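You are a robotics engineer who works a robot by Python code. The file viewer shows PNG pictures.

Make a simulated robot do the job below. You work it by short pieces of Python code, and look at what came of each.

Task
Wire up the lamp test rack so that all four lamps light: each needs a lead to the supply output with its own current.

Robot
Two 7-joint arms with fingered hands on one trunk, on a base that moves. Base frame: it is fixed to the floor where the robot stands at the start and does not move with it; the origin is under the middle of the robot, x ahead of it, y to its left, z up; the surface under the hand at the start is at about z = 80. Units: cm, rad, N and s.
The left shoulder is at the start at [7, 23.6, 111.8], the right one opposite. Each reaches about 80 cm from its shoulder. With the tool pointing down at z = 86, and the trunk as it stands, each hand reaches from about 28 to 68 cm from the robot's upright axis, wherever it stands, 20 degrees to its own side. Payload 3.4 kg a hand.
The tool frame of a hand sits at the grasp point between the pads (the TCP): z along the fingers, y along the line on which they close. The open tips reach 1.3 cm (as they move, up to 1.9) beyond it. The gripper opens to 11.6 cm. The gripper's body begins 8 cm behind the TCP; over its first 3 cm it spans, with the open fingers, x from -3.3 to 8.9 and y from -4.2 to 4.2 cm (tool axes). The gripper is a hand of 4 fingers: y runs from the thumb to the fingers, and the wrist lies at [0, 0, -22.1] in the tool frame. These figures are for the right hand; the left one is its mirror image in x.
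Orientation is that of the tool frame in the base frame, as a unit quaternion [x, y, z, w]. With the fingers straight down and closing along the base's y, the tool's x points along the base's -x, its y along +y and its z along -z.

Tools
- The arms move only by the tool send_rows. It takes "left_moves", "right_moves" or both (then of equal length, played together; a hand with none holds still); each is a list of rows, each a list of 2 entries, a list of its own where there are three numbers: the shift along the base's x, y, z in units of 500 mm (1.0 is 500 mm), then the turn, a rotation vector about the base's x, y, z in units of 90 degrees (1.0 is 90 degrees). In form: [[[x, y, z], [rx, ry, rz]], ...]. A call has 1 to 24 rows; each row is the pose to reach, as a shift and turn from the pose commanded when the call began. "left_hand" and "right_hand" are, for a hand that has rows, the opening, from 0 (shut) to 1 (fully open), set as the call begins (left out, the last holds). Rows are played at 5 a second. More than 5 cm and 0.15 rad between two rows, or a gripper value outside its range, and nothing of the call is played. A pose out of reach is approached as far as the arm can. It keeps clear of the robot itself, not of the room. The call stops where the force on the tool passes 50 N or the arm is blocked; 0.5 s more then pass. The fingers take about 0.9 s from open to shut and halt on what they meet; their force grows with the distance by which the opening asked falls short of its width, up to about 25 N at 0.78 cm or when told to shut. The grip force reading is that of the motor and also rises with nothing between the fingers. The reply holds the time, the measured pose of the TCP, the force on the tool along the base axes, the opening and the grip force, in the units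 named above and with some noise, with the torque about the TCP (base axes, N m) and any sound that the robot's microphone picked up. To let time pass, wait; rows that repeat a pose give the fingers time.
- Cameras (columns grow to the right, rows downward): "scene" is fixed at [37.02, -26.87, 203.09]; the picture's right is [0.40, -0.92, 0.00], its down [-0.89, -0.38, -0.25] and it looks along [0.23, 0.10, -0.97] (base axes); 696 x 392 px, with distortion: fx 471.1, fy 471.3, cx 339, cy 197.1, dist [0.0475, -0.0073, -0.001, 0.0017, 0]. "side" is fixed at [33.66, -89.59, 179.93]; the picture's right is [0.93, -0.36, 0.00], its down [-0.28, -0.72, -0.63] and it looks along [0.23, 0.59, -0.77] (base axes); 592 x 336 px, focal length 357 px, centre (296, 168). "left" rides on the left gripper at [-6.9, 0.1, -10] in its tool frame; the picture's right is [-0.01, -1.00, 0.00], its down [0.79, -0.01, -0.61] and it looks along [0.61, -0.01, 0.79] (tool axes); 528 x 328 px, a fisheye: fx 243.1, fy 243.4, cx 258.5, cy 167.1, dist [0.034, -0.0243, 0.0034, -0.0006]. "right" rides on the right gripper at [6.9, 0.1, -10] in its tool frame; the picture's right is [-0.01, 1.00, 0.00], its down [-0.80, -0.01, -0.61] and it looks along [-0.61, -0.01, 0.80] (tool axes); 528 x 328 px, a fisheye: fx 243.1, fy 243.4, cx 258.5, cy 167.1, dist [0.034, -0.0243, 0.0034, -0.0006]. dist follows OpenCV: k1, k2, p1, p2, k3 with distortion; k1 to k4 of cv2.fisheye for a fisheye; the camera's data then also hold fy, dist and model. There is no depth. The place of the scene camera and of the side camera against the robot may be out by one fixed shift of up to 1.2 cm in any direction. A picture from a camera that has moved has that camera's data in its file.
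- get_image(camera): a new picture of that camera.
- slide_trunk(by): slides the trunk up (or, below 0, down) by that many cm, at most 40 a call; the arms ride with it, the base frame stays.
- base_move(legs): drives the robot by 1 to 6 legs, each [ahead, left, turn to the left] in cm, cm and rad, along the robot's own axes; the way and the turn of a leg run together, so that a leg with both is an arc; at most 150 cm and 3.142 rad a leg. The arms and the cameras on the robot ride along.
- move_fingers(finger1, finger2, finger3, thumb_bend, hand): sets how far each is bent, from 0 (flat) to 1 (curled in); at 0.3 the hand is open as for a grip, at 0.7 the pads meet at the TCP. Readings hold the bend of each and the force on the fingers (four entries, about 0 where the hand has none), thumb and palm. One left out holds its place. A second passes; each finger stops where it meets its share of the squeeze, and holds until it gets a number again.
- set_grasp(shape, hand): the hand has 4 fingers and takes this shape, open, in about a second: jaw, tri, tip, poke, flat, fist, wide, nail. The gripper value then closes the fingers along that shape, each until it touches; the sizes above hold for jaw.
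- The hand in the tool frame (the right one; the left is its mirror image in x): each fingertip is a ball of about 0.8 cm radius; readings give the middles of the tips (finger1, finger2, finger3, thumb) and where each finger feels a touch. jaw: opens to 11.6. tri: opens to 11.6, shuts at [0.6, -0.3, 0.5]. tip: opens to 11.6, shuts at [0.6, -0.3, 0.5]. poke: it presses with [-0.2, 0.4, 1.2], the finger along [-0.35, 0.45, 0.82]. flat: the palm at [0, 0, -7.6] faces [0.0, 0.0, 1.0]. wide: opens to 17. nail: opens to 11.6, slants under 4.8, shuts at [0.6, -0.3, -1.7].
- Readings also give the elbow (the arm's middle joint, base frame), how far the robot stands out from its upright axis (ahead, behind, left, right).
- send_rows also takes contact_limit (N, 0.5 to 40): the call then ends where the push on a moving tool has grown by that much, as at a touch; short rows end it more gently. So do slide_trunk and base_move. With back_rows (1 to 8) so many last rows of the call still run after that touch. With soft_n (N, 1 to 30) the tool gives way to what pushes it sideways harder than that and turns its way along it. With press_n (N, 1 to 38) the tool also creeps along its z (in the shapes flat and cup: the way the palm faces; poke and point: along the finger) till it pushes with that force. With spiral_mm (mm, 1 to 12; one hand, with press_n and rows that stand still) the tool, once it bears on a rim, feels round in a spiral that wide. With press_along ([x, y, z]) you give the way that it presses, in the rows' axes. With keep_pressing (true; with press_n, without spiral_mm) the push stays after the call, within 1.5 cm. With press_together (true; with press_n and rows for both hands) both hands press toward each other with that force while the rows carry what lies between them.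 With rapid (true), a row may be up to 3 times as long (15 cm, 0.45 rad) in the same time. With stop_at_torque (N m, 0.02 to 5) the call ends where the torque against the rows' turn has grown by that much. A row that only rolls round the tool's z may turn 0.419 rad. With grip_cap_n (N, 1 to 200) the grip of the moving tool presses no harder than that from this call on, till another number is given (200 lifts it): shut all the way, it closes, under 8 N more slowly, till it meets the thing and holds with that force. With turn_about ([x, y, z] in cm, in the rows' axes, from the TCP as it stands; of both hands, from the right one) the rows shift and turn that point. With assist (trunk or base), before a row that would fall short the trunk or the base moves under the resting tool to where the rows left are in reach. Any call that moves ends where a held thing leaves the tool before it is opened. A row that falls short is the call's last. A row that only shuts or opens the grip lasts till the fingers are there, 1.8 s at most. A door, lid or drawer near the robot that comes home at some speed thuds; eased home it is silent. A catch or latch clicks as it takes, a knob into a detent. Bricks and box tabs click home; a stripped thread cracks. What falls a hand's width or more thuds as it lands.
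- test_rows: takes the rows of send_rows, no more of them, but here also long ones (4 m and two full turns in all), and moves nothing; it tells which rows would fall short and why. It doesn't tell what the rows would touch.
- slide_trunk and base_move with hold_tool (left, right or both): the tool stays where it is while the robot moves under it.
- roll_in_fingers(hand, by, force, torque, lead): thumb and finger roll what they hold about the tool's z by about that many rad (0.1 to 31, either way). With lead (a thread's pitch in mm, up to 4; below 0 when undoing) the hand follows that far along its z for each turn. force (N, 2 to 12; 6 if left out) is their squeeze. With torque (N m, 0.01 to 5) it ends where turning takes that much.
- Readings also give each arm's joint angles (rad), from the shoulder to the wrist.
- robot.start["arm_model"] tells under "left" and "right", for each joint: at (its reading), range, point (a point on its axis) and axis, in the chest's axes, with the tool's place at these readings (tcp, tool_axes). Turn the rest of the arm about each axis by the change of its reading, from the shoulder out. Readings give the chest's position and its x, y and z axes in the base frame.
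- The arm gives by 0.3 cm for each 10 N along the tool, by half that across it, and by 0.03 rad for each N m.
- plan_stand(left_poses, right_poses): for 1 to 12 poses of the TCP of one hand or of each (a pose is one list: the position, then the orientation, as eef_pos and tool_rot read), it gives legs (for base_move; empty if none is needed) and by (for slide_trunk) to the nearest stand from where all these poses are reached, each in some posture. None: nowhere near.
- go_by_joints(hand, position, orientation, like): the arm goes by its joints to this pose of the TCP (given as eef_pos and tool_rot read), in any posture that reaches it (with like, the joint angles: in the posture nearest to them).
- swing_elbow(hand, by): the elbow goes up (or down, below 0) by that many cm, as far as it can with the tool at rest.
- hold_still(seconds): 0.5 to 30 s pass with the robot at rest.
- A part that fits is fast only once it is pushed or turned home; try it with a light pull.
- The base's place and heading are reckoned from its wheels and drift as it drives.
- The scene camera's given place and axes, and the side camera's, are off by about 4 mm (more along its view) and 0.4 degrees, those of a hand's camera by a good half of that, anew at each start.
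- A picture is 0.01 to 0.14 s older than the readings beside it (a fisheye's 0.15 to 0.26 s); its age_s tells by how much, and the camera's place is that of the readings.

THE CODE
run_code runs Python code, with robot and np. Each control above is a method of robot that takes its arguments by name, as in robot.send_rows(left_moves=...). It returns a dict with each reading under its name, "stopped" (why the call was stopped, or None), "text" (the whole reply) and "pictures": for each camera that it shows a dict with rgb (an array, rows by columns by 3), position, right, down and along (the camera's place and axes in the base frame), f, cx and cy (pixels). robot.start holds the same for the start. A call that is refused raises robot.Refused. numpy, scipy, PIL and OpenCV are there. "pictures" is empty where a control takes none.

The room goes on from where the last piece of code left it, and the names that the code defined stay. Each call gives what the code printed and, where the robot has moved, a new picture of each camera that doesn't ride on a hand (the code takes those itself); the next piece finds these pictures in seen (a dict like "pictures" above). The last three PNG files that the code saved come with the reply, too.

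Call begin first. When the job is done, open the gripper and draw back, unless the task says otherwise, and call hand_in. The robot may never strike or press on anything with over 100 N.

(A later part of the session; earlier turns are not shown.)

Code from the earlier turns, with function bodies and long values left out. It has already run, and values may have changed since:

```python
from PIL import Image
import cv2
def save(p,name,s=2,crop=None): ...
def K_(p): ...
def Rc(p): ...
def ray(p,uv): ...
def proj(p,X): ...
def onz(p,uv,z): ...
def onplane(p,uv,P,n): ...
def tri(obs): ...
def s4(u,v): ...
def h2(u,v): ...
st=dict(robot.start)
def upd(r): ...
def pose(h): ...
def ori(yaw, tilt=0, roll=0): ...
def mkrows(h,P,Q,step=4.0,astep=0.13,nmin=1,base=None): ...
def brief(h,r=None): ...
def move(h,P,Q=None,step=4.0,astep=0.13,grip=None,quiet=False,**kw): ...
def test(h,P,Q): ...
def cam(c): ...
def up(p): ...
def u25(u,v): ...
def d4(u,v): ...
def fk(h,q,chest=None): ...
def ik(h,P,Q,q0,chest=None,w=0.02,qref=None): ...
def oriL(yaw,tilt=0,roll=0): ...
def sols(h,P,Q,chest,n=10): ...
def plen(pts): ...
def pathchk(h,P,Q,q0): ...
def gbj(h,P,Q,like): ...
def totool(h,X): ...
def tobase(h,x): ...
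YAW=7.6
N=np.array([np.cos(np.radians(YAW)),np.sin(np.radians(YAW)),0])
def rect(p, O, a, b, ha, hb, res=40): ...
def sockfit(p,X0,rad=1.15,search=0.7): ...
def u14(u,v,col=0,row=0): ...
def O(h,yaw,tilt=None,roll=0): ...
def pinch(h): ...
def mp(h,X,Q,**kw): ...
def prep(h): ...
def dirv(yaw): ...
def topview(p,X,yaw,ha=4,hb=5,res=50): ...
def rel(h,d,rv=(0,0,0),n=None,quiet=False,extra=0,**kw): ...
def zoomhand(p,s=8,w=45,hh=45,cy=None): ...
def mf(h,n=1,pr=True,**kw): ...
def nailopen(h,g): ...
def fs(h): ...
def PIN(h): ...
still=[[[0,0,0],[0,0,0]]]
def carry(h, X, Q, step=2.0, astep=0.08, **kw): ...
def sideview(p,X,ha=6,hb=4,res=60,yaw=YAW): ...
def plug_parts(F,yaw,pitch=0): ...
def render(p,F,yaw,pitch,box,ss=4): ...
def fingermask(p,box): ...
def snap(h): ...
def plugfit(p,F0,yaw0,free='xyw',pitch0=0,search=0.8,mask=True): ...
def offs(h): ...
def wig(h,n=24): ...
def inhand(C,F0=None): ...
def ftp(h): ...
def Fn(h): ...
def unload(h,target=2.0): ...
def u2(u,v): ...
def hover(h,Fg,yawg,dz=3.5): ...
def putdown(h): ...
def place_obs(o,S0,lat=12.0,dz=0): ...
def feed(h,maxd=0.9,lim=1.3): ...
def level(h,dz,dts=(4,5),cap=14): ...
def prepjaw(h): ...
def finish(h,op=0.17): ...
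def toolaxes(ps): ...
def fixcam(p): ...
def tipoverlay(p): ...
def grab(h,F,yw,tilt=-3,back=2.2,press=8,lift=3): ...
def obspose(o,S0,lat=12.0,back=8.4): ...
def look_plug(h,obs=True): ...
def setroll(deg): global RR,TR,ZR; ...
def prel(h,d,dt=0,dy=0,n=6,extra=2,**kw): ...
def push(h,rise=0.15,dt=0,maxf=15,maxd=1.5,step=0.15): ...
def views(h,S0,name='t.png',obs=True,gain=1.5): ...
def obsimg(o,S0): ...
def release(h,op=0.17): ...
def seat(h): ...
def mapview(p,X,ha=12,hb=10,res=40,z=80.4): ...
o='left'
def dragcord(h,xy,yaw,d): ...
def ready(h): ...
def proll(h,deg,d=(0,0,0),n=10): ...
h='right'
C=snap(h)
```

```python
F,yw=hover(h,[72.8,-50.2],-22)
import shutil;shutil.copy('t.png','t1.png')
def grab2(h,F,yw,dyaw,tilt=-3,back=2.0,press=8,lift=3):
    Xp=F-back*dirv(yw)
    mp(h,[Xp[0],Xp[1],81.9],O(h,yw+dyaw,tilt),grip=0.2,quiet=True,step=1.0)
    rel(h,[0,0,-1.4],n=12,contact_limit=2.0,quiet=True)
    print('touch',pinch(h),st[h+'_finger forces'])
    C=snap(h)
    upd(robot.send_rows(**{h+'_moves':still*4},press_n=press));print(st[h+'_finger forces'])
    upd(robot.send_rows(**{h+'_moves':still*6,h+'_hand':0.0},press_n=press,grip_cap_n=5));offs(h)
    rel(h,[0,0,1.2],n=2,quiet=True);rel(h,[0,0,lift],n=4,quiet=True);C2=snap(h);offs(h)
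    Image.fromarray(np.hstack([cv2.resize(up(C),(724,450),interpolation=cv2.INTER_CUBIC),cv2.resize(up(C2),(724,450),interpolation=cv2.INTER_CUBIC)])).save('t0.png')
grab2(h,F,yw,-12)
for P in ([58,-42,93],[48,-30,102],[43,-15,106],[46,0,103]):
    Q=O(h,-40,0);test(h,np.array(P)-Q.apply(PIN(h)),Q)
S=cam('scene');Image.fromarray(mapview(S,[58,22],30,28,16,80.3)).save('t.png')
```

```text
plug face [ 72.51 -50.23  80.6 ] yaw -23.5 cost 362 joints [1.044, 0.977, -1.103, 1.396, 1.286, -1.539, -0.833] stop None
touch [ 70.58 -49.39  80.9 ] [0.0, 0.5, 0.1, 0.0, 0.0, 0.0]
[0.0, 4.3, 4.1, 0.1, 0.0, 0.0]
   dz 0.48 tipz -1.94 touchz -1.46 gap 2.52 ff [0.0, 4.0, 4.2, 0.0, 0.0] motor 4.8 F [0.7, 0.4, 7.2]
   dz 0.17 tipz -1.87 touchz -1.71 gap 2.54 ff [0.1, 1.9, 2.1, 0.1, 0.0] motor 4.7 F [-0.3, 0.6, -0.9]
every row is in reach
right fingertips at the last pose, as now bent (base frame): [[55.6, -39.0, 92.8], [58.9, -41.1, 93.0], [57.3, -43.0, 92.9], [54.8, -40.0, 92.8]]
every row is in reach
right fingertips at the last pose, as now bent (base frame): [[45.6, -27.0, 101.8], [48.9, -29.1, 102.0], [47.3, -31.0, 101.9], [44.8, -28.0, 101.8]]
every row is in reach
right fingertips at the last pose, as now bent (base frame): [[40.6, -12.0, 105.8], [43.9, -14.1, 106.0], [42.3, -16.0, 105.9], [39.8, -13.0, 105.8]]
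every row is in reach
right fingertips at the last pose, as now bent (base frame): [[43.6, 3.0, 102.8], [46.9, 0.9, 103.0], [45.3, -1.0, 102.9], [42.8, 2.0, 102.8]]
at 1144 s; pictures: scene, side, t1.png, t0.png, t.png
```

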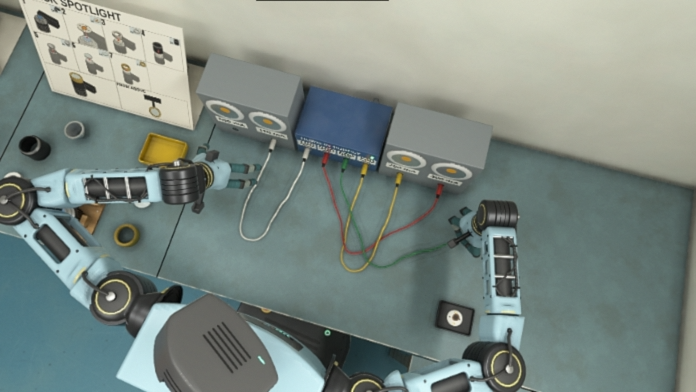

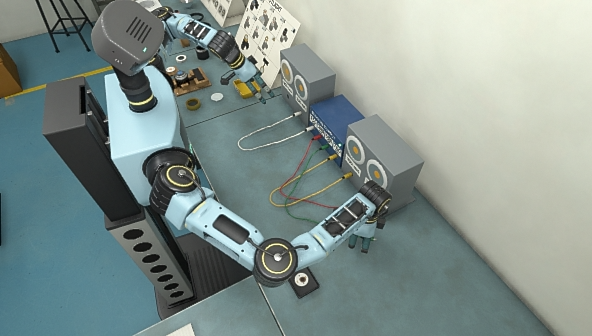

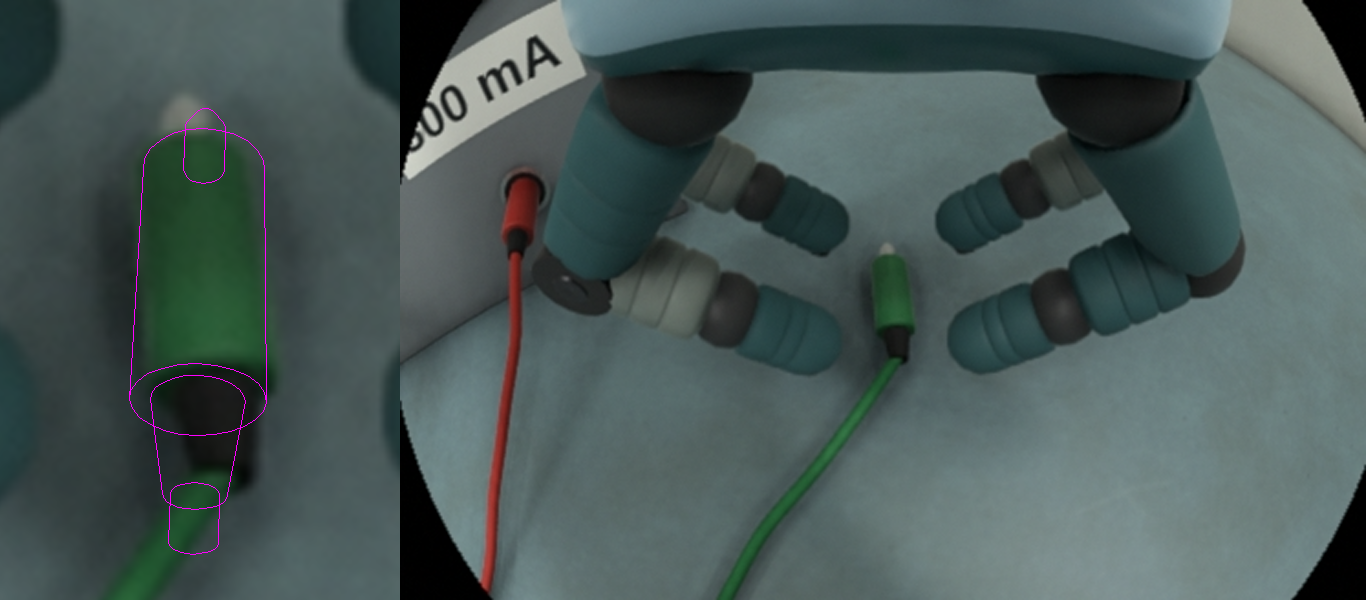

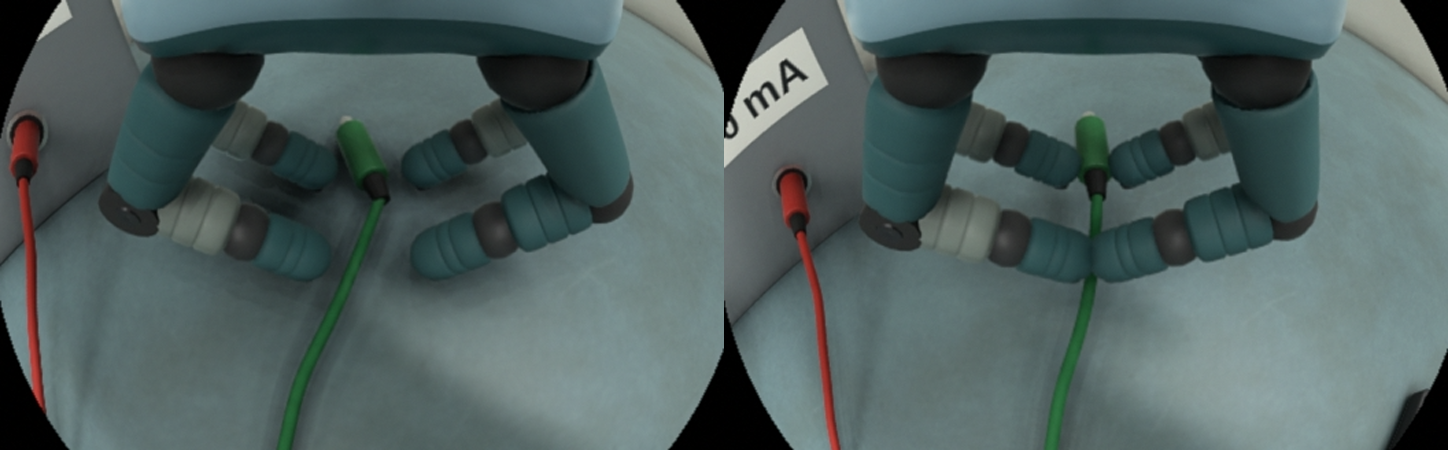

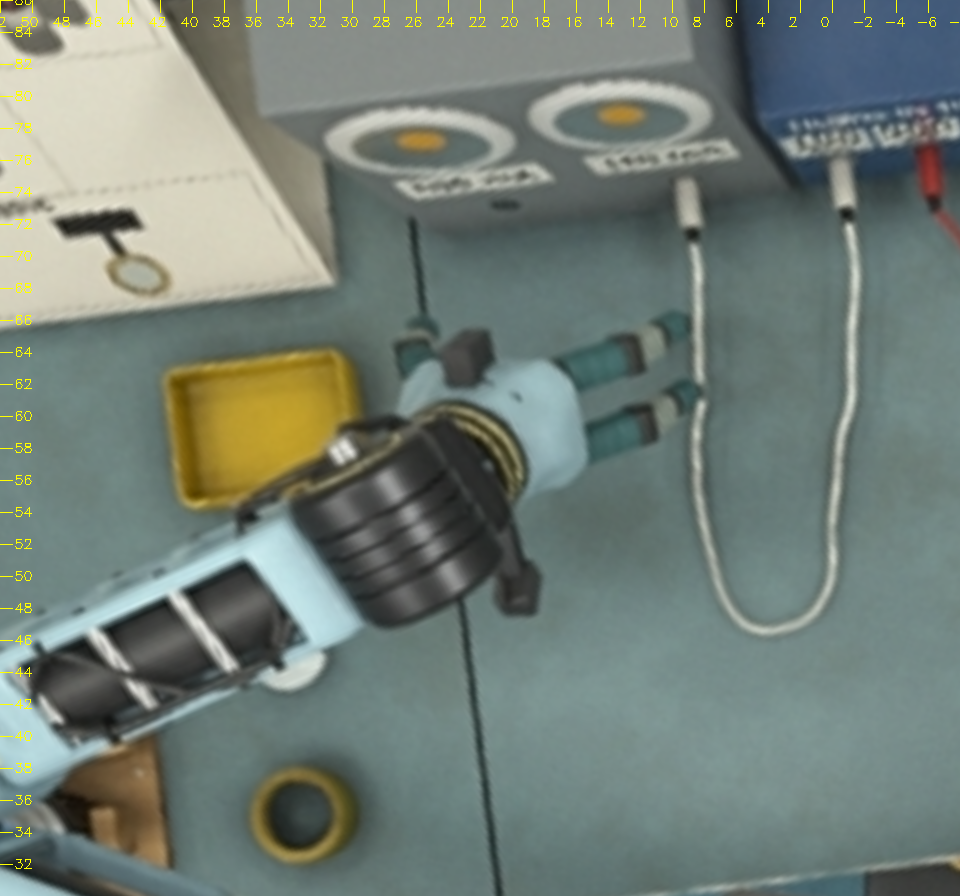

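```python
WP=[([63,-44,90],-45),([53,-35,98],-35),([46,-27,100],10),([45,-24,97],55),([44,-19,89],70),([46,-13,85],62),([51,-7.5,83],48)]
p0,q0=pose(h);rows=[]
for P,y in WP:
    Q=O(h,y,0);rows.append([list((np.array(P)-Q.apply(PIN(h))-p0)/50),list((Q*q0.inv()).as_rotvec()/(np.pi/2))])
print(robot.test_rows(right_moves=rows)['text'])
Q=O('left',48,-3);test('left',np.array([51,-7.5,80.8])-Q.apply(PIN('left')),Q)
offs(h)
```

```text
right hand would fall short: row 3, 4, 5 (row 3: joint 4 at its end (1 is at the shoulder); short by 2.6 cm and 0.209 rad; another posture of the arm reaches the last pose; with assist the robot looks for a place from which the rows are in reach)
right fingertips at the last pose, as now bent (base frame): [[48.0, -9.8, 82.8], [50.2, -6.7, 83.0], [52.1, -8.4, 82.9], [49.0, -10.7, 82.8]]
every row is in reach
left fingertips at the last pose, as now bent (base frame): [[53.2, -14.7, 78.7], [55.8, -11.9, 78.5], [45.9, -3.0, 78.6], [43.4, -5.9, 78.8]]
   dz 0.17 tipz -1.87 touchz -1.71 gap 2.54 ff [0.1, 1.9, 2.1, 0.1, 0.0] motor 4.7 F [-0.3, 0.6, -0.9]
at 1144 s; pictures: scene, side
```

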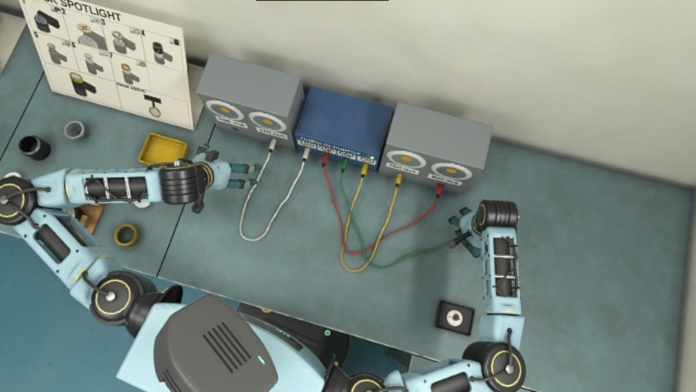

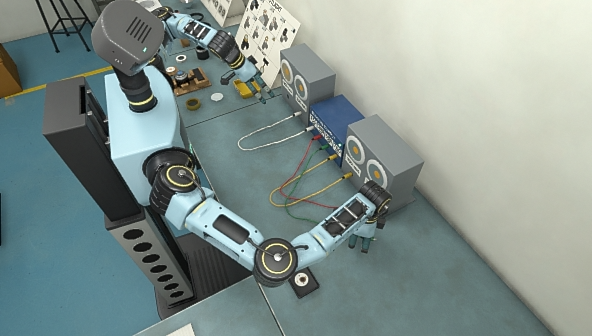

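```python
WP=[([64,-44,91],-40),([56,-36,101],-25),([53,-30,104],15),([51,-26,101],55),([49,-19,92],70),([48,-12,86],65),([51,-6.5,83],50)]
p0,q0=pose(h);rows=[]
for P,y in WP:
    Q=O(h,y,0);rows.append([list((np.array(P)-Q.apply(PIN(h))-p0)/50),list((Q*q0.inv()).as_rotvec()/(np.pi/2))])
t=robot.test_rows(right_moves=rows)['text'];print(t)
if 'every row is in reach' in t:
    for P,y in WP[:4]:
        carry(h,P,O(h,y,0),step=1.6,astep=0.08);offs(h)
        if min(st[h+'_finger forces'][1:3])<1: break
C=snap(h);Image.fromarray(cv2.resize(up(C),(1320,820),interpolation=cv2.INTER_CUBIC)).save('t0.png')
save(cam('side'),'t.png',4,(220,90,420,290))
```

```text
every row is in reach
right fingertips at the last pose, as now bent (base frame): [[48.1, -9.0, 82.8], [50.2, -5.7, 83.0], [52.1, -7.3, 82.9], [49.1, -9.8, 82.8]]
right pinch [ 64.08 -43.89  90.79] F [-0.1, 0.0, 0.3] ff [0.0, 2.0, 2.1, 0.0] stop None
   dz 0.17 tipz -1.87 touchz -1.71 gap 2.54 ff [0.0, 2.0, 2.1, 0.0, 0.0] motor 4.8 F [-0.1, 0.0, 0.3]
right pinch [ 56.14 -36.17 101.07] F [0.7, -0.5, -1.3] ff [0.0, 1.9, 2.0, 0.0] stop None
   dz 0.17 tipz -1.87 touchz -1.71 gap 2.54 ff [0.0, 1.9, 2.0, 0.0, 0.1] motor 5.0 F [0.7, -0.5, -1.3]
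right pinch [ 52.79 -29.8  103.97] F [0.0, 0.1, -0.4] ff [0.0, 1.8, 2.0, 0.1] stop None
   dz 0.21 tipz -1.9 touchz -1.69 gap 2.48 ff [0.0, 1.8, 2.0, 0.1, 0.1] motor 4.5 F [0.0, 0.1, -0.4]
right pinch [ 51.   -26.08 100.89] F [-0.8, 0.6, -0.4] ff [0.0, 1.9, 2.0, 0.0] stop None
   dz 0.21 tipz -1.9 touchz -1.69 gap 2.48 ff [0.0, 1.9, 2.0, 0.0, 0.0] motor 5.2 F [-0.8, 0.6, -0.4]
at 1154 s; pictures: scene, side, t0.png, t.png
```

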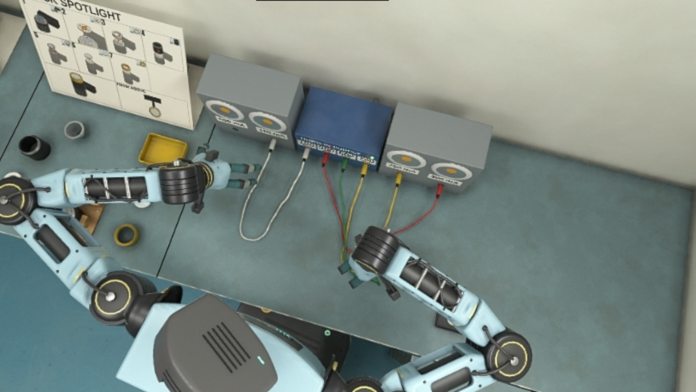

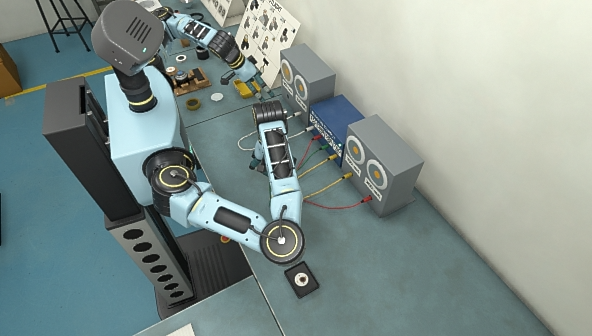

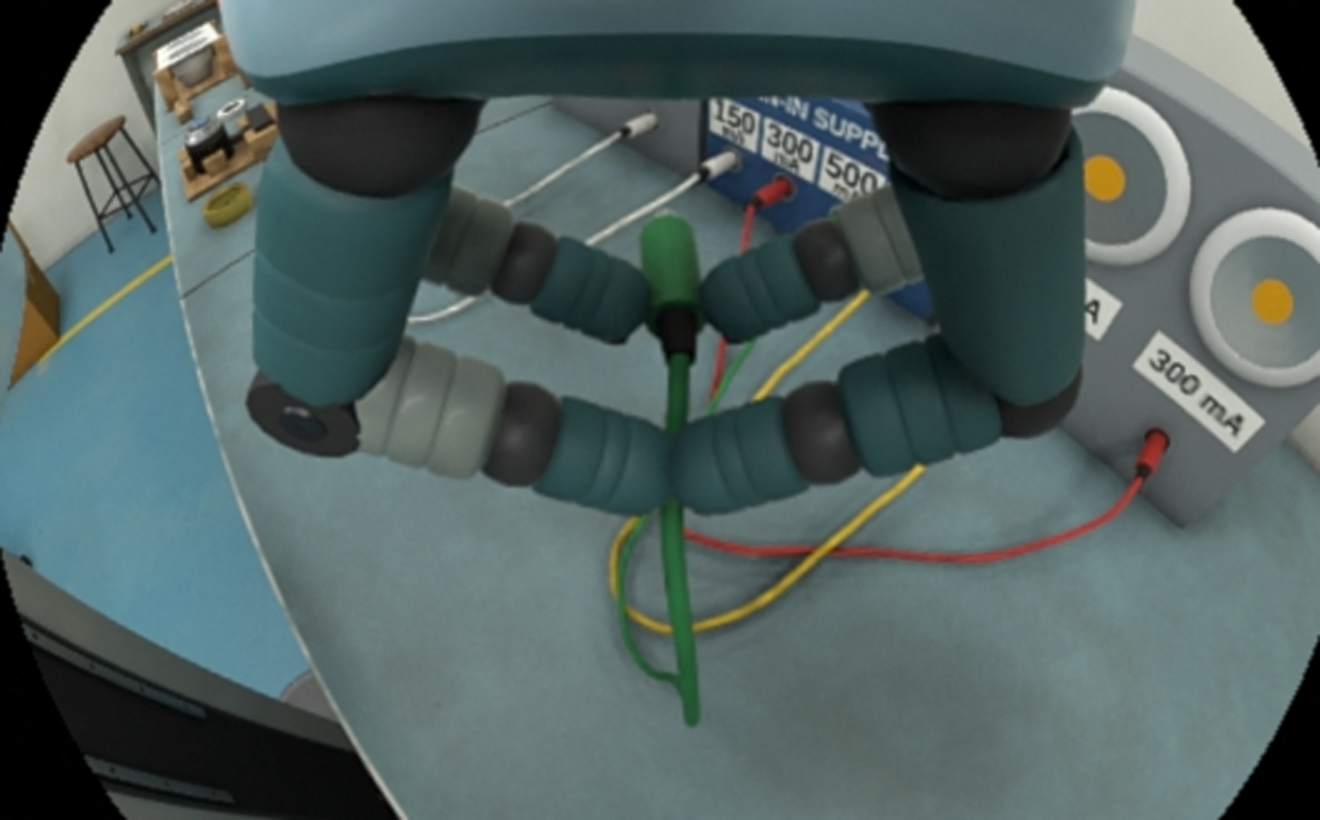

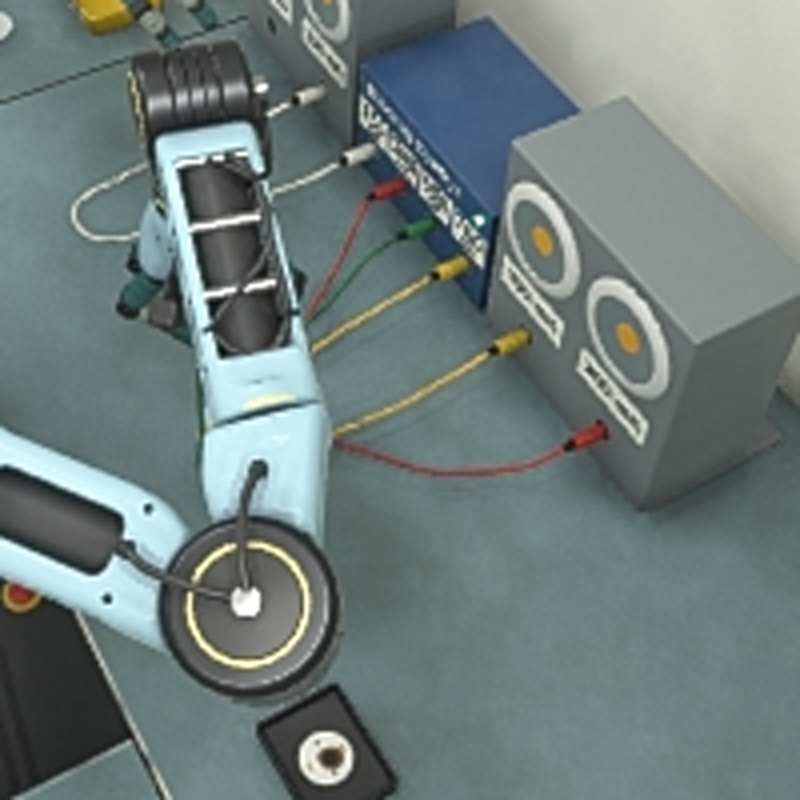

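```python
WP=[([47.5,-19,96],65),([45,-13,90],68),([46,-9,86],60),([51,-5.5,83],48)]
p0,q0=pose(h);rows=[]
for P,y in WP:
    Q=O(h,y,0);rows.append([list((np.array(P)-Q.apply(PIN(h))-p0)/50),list((Q*q0.inv()).as_rotvec()/(np.pi/2))])
t=robot.test_rows(right_moves=rows)['text'];print(t)
if 'every row is in reach' in t:
    for P,y in WP:
        carry(h,P,O(h,y,0),step=1.6,astep=0.08);offs(h)
        if min(st[h+'_finger forces'][1:3])<1: break
C=snap(h);Image.fromarray(cv2.resize(up(C),(1320,820),interpolation=cv2.INTER_CUBIC)).save('t0.png')
S=cam('scene');Image.fromarray(mapview(S,[55,-8],32,24,16,80.3)).save('t.png')
```

```text
every row is in reach
right fingertips at the last pose, as now bent (base frame): [[48.0, -7.9, 83.1], [50.2, -4.8, 83.3], [52.0, -6.4, 83.3], [49.0, -8.8, 83.1]]
right pinch [ 47.49 -19.21  96.1 ] F [1.3, 0.6, -0.2] ff [0.1, 1.8, 1.9, 0.0] stop None
   dz 0.24 tipz -1.9 touchz -1.66 gap 2.48 ff [0.1, 1.8, 1.9, 0.0, 0.1] motor 5.4 F [1.3, 0.6, -0.2]
right pinch [ 45.04 -12.83  90.11] F [-0.6, -0.7, 0.0] ff [0.0, 1.7, 1.9, 0.1] stop None
   dz 0.18 tipz -1.9 touchz -1.72 gap 2.48 ff [0.0, 1.7, 1.9, 0.1, 0.0] motor 4.4 F [-0.6, -0.7, 0.0]
right pinch [46.09 -8.92 85.79] F [0.1, 0.8, -0.1] ff [0.0, 1.7, 2.0, 0.0] stop None
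   dz 0.25 tipz -1.9 touchz -1.65 gap 2.48 ff [0.0, 1.7, 2.0, 0.0, 0.0] motor 5.1 F [0.1, 0.8, -0.1]
right pinch [50.93 -5.62 83.1 ] F [-0.2, 0.5, 0.2] ff [0.0, 1.7, 1.8, 0.0] stop None
   dz 0.17 tipz -1.9 touchz -1.73 gap 2.48 ff [0.0, 1.7, 1.8, 0.0, 0.0] motor 4.7 F [-0.2, 0.5, 0.2]
at 1163 s; pictures: scene, side, t0.png, t.png
```

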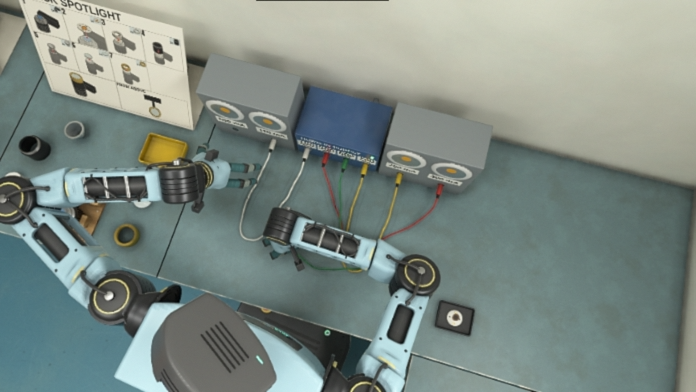

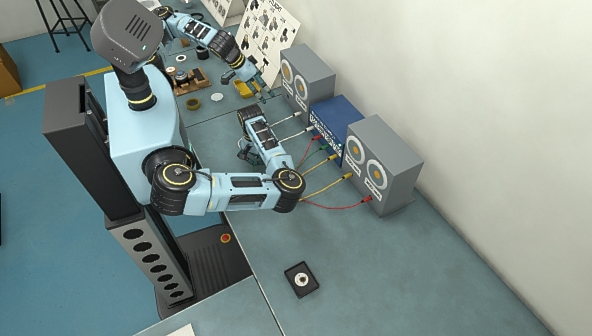

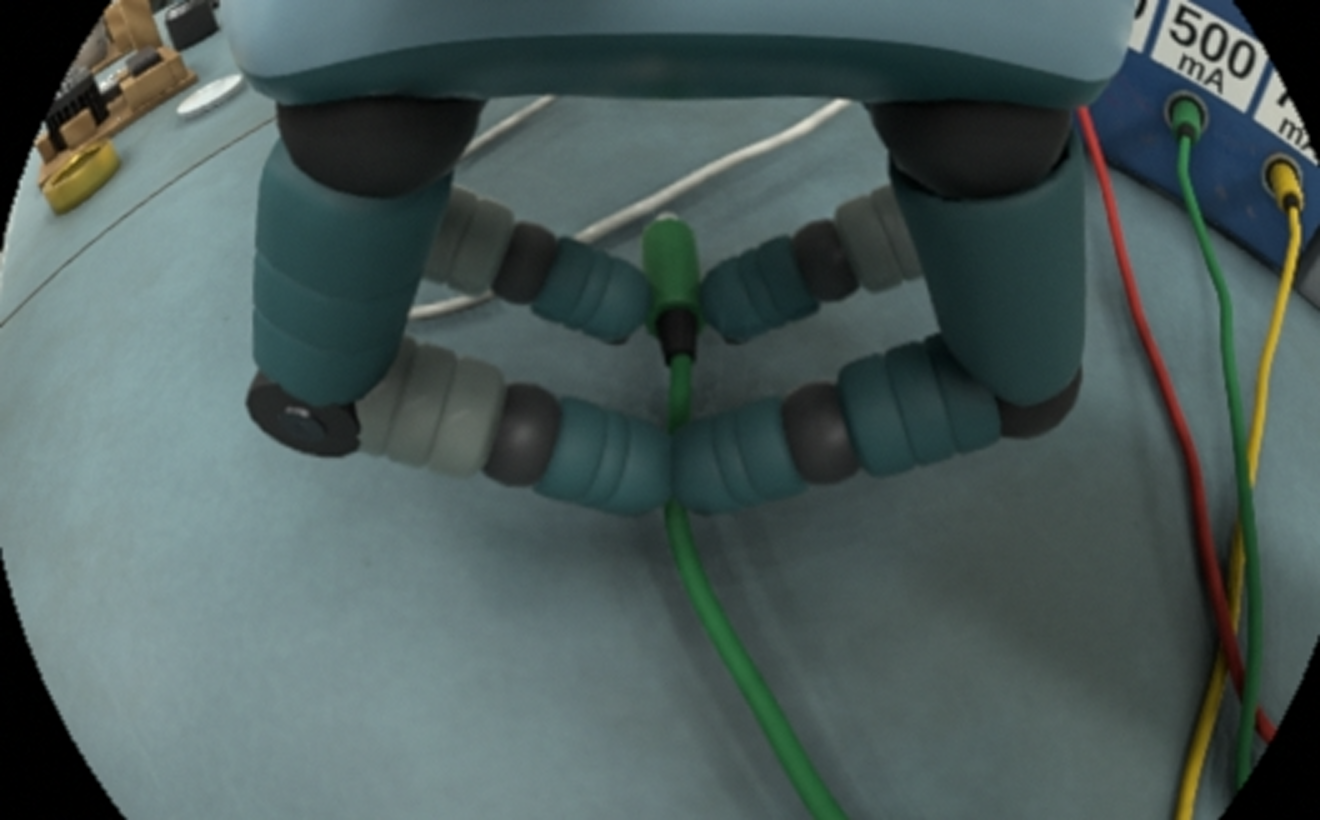

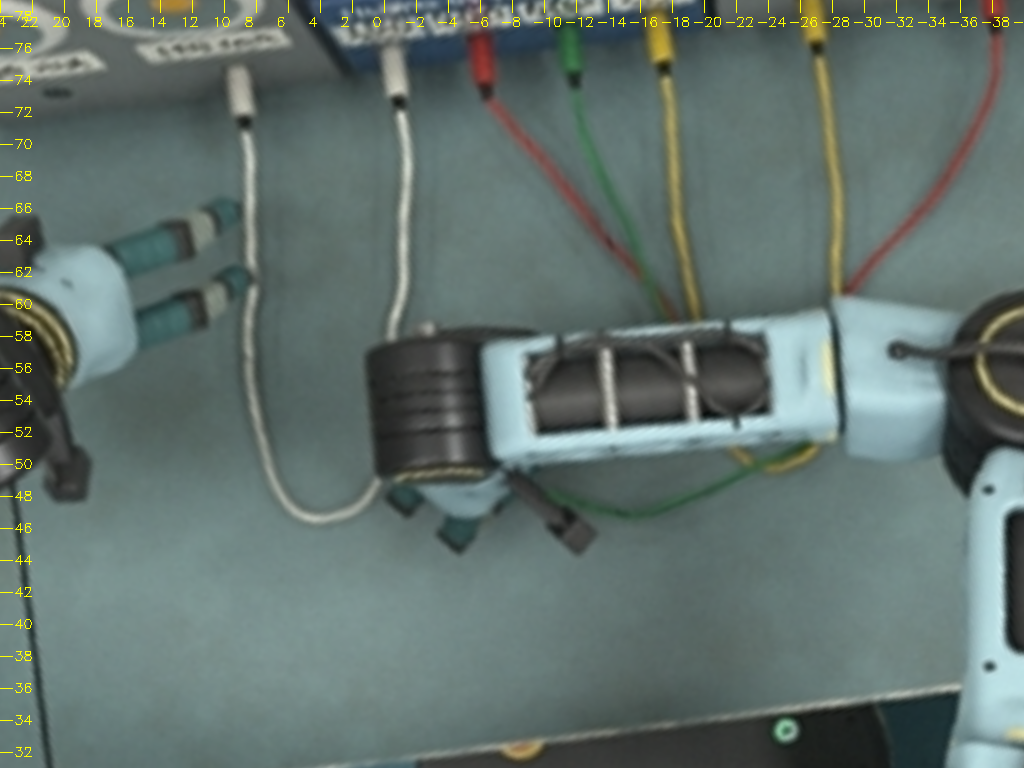

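```python
carry(h,[49.8,-6.5,82.5],O(h,62,0),step=1.0,astep=0.06)
Fg,yg=putdown(h);print(Fg,yg)
rel(h,[0,0,5],n=3,quiet=True)
C=snap(h);a=mapview(C,[51,-6],10,10,36,80.5)
mp(h,[58,-36,96],O(h,20,10),quiet=True)
h='left';o='right'
ready(h)
mp(h,[51,-4,91],O(h,55,0),quiet=True)
C=snap(h);b=mapview(C,[51,-6],10,10,36,80.5)
Image.fromarray(np.hstack([a,b])).save('t.png');print(st[h+'_joint angles'])
```

```text
right pinch [49.7  -6.43 82.4 ] F [-0.1, 0.5, -0.1] ff [0.0, 1.6, 1.9, 0.0] stop None
right pinch [49.75 -6.35 80.96] F [-1.0, -0.1, 1.7] ff [0.1, 1.7, 1.8, 0.0, 0.0, 0.1] stop None
[50.73 -4.61 80.93] 62.00608124343212
[[-1.88, 2.02, -1.73], [1.95, 1.84, -1.67], [1.97, -1.95, -1.7], [-1.92, -2.0, -1.86]] [0.67, 0.67, 0.67, 0.48]
[1.311, 0.613, -1.443, 2.239, 1.388, -1.682, 0.99]
at 1182 s; pictures: scene, side, t.png
```

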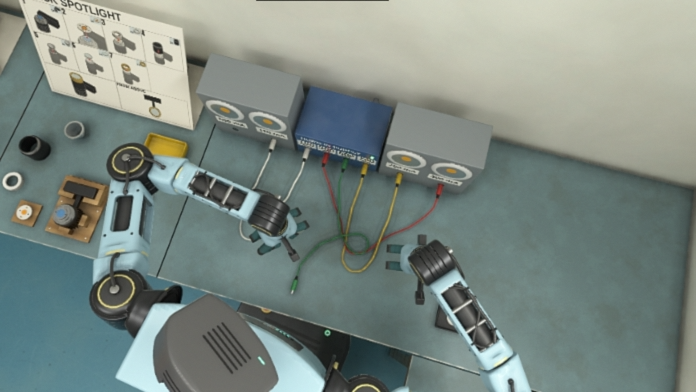

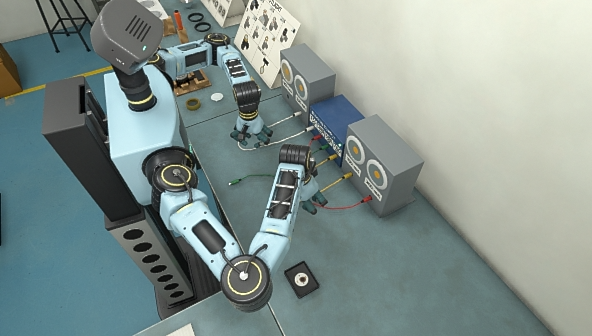

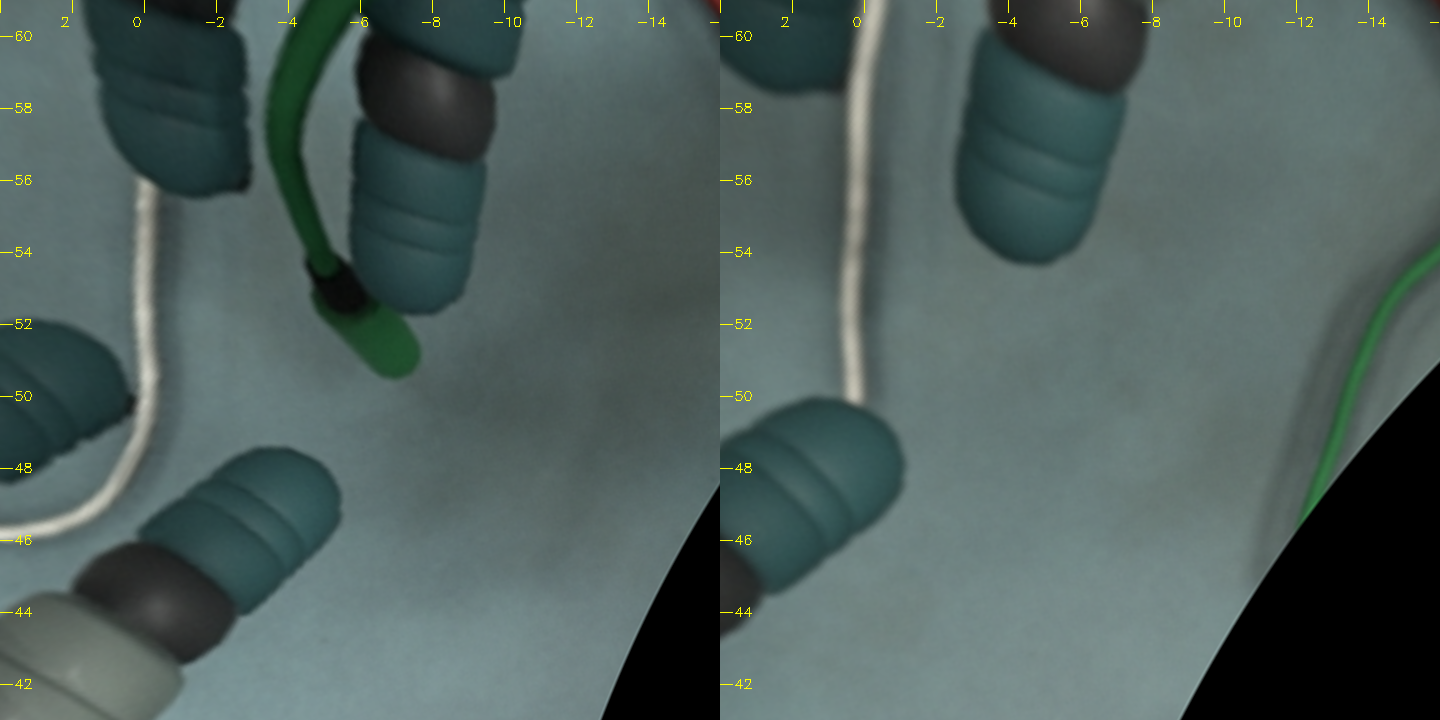

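```python
mp(h,[56,8,97],O(h,10,15),quiet=True)
mp(o,[60,-42,97],O(o,10,15),quiet=True)
S=cam('scene');Image.fromarray(mapview(S,[56,-14],30,26,18,80.3)).save('t.png')
save(cam('side'),'t0.png',5,(210,100,400,230))
```

```text
at 1186 s; pictures: scene, side, t.png, t0.png
```

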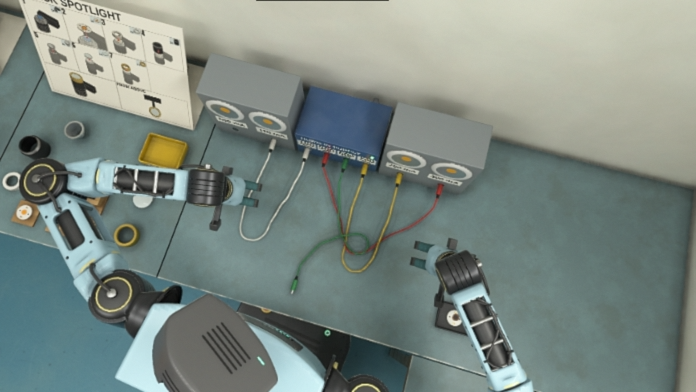

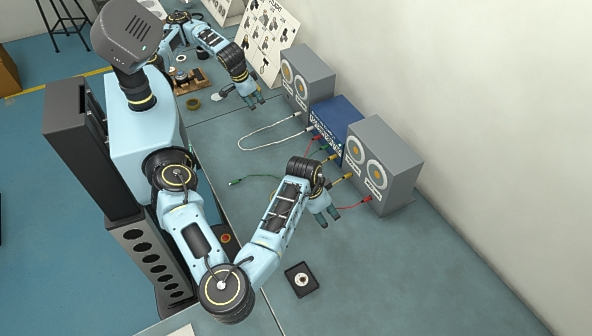

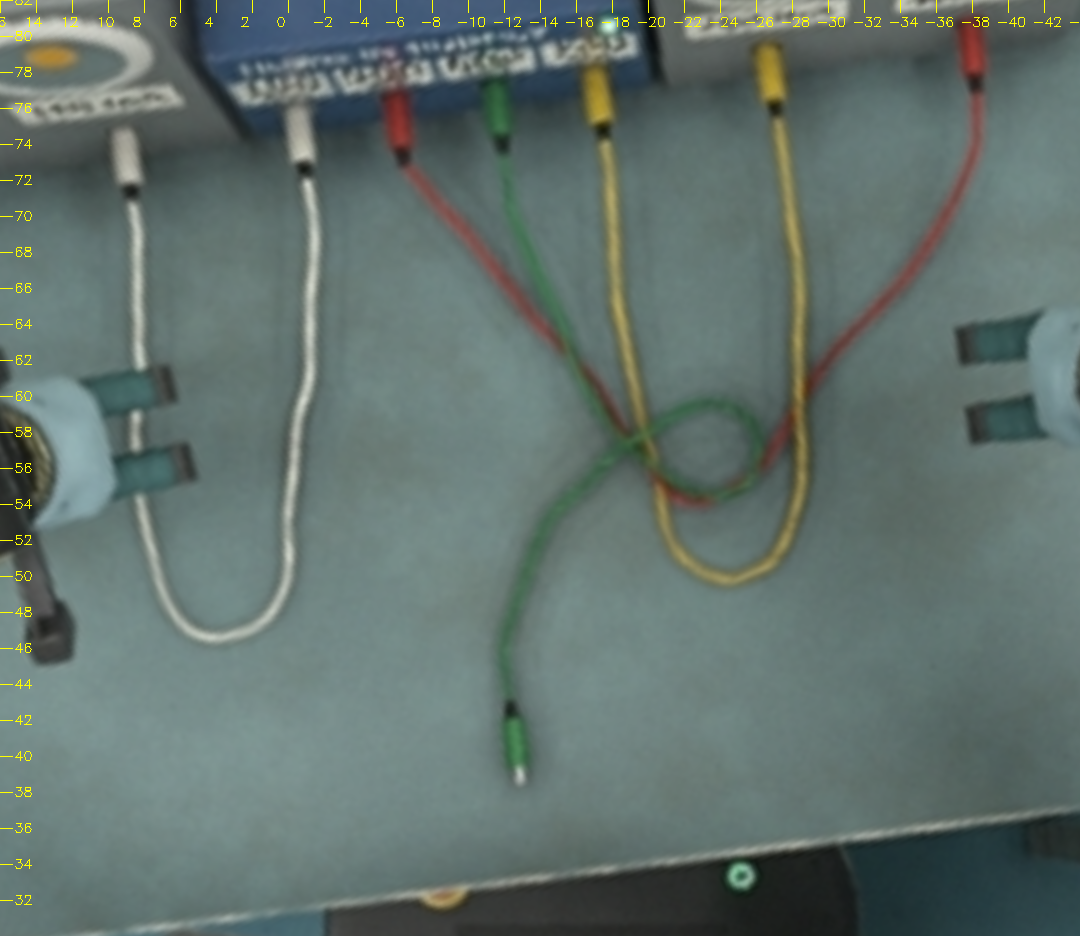

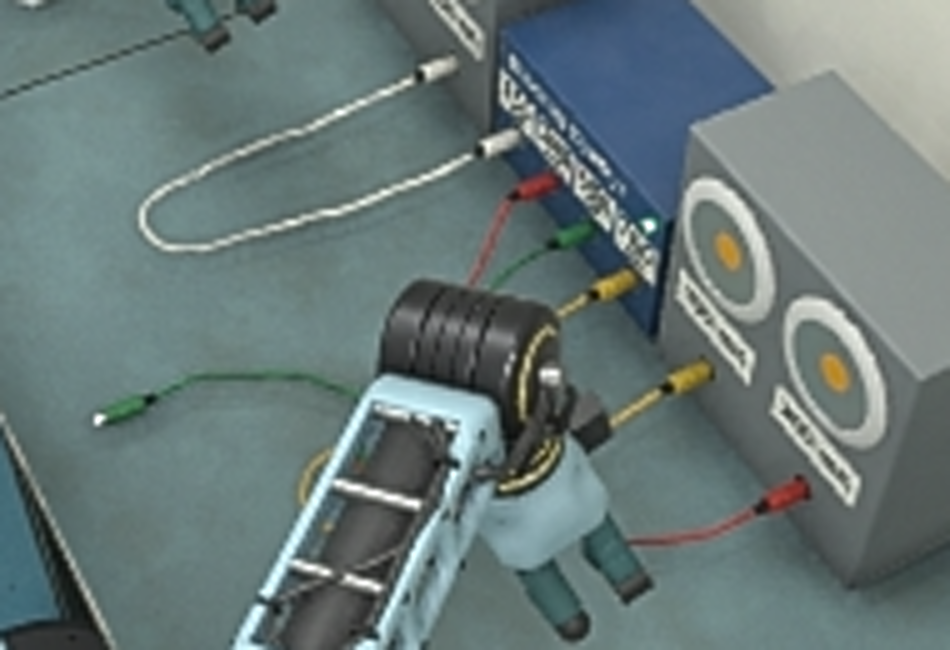

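```python
def testpath(h,WP,tilt=0):
    # WP: (pinch, yaw) with yaw unwrapped; rows in steps so the turn sense is kept
    p0,q0=pose(h);rows=[]
    for P,y in WP:
        Q=O(h,y,tilt);rows.append([list((np.array(P)-Q.apply(PIN(h))-p0)/50),list((Q*q0.inv()).as_rotvec()/(np.pi/2))])
    t=robot.test_rows(**{h+'_moves':rows})['text'];print(t);return 'every row is in reach' in t
print(st['right_joint angles'])
WP=[([52,-22,92],40),([48,-15,90],80),([44,-13,88],120),([42,-12.5,86],150),([42,-12.5,85],165),([42,-12.5,84],175),([42,-12.5,81],180),([42,-12.5,81],188)]
testpath('right',WP)
testpath('left',[([50,0,92],50),([46,-8,90],90),([44,-12,88],120),([42,-12.5,86],150),([42,-12.5,85],165),([42,-12.5,84],175),([42,-12.5,81],188)])
```

```text
[1.225, 1.477, -1.145, 2.281, 1.442, -1.438, -0.939]
every row is in reach
right fingertips at the last pose, as now bent (base frame): [[46.2, -14.0, 81.0], [42.4, -14.5, 80.9], [41.9, -10.6, 81.0], [45.7, -10.0, 80.9]]
left hand would fall short: row 7 (row 7: joint 6, 7 at its end (1 is at the shoulder); short by 2.7 cm and 0.244 rad; another posture of the arm reaches the last pose; with assist the robot looks for a place from which the rows are in reach)
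left fingertips at the last pose, as now bent (base frame): [[45.5, -10.1, 80.8], [41.8, -10.7, 80.9], [42.3, -14.6, 80.9], [46.0, -14.1, 80.9]]
at 1186 s; pictures: scene, side
```

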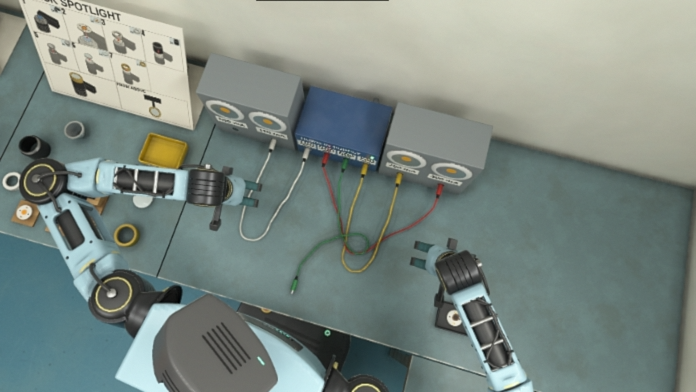

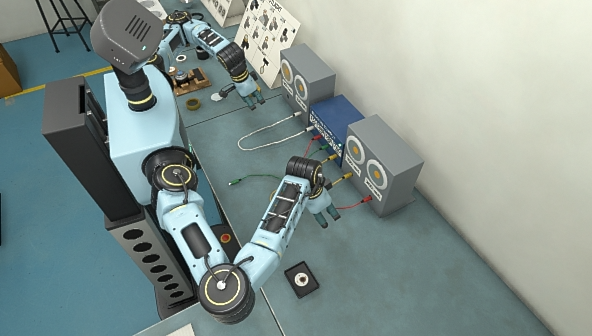

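```python
h='right';o='left'
mp(o,[58,16,98],O(o,10,15),quiet=True)
ready(h)
for P,y in [([54,-24,93],40),([48,-15,91],80),([45,-13,90],120),([43,-12.5,89],155),([42.5,-12.5,88],180)]:
    mp(h,P,O(h,y,0),quiet=True);print(pinch(h),st[h+'_joint angles'],st['stopped'])
C=snap(h);Image.fromarray(mapview(C,[44,-12],10,10,36,80.5)).save('t.png')
```

```text
[[1.87, 2.04, -1.76], [-1.9, 1.92, -1.66], [-1.88, -1.95, -1.86], [1.89, -2.02, -1.69]] [0.67, 0.67, 0.67, 0.48]
[ 54.06 -24.05  92.88] [1.276, 0.843, -1.316, 2.26, 1.44, -1.721, -0.88] None
[ 48.25 -15.02  91.17] [1.274, 0.539, -1.429, 2.26, 1.361, -1.716, -1.285] None
[ 44.91 -12.89  89.98] [1.325, 0.442, -1.518, 2.255, 1.358, -1.67, -1.868] None
[ 43.03 -12.51  89.07] [1.347, 0.386, -1.574, 2.239, 1.354, -1.63, -2.435] None
[ 42.49 -12.5   87.98] [1.36, 0.353, -1.623, 2.215, 1.339, -1.588, -2.845] None
at 1200 s; pictures: scene, side, t.png
```

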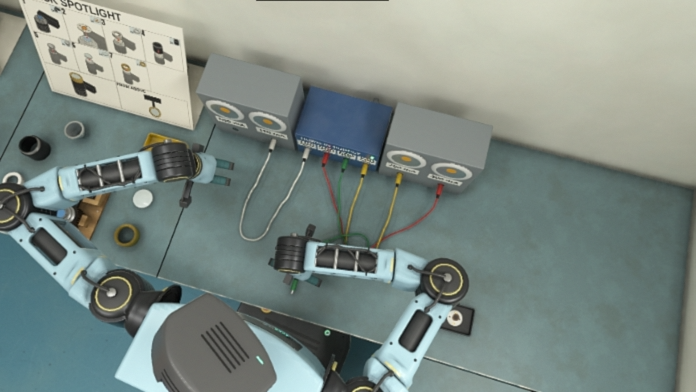

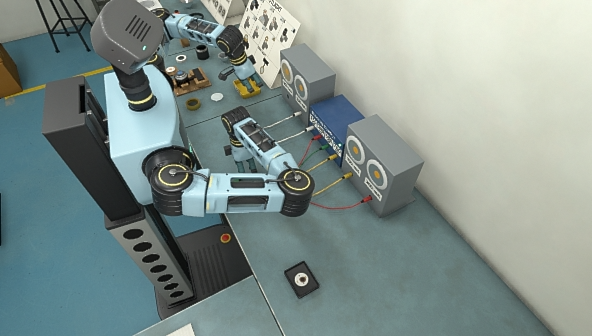

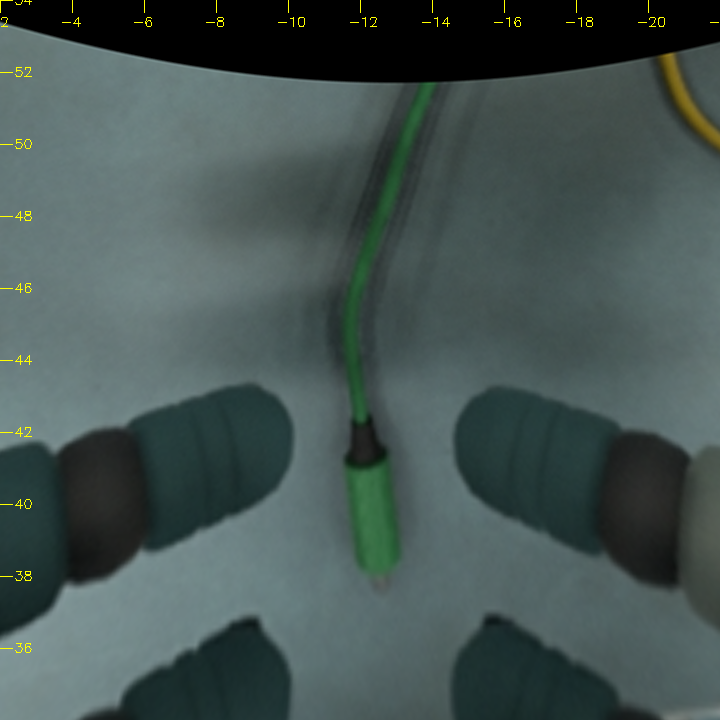

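```python
F,yw=hover(h,[38.4,-12.5],185)
grab(h,F,min(yw,186.5),-3,lift=3);print(st[h+'_joint angles'])
for i in range(2):
    upd(robot.hold_still(seconds=0.5));offs(h)
```

```text
plug face [ 38.87 -12.47  80.6 ] yaw 187.4 cost 217 joints [1.3, 0.316, -1.74, 2.234, 1.215, -1.534, -2.848] stop None
touch z 81.04 [0.0, 0.7, 0.1, 0.1, 0.0, 0.0] axial err 0.27 lat err 0.18 yaw err 1.0
touch z 80.89 [0.0, 1.1, 1.4, 0.1, 0.1, 0.0] axial err 0.02 lat err -0.01 yaw err -0.1
[0.0, 3.4, 3.8, 0.1, 0.0, 0.0]
   dz 0.4 tipz -1.86 touchz -1.46 gap 2.37 ff [0.8, 8.8, 7.7, 0.0, 0.5] motor 5.2 F [0.3, -0.9, 9.0]
   dz 0.16 tipz -1.84 touchz -1.67 gap 2.44 ff [0.1, 3.9, 3.6, 0.1, 0.0] motor 4.7 F [-0.3, 0.4, -0.3]
[1.337, 0.304, -1.742, 2.239, 1.192, -1.543, -2.878]
   dz 0.16 tipz -1.84 touchz -1.67 gap 2.44 ff [0.0, 4.0, 3.7, 0.0, 0.0] motor 4.6 F [0.8, -0.2, 0.6]
   dz 0.12 tipz -1.84 touchz -1.72 gap 2.44 ff [0.1, 3.9, 3.5, 0.0, 0.0] motor 5.3 F [-0.6, 0.5, -0.1]
at 1217 s; pictures: scene, side, t.png, t0.png
```

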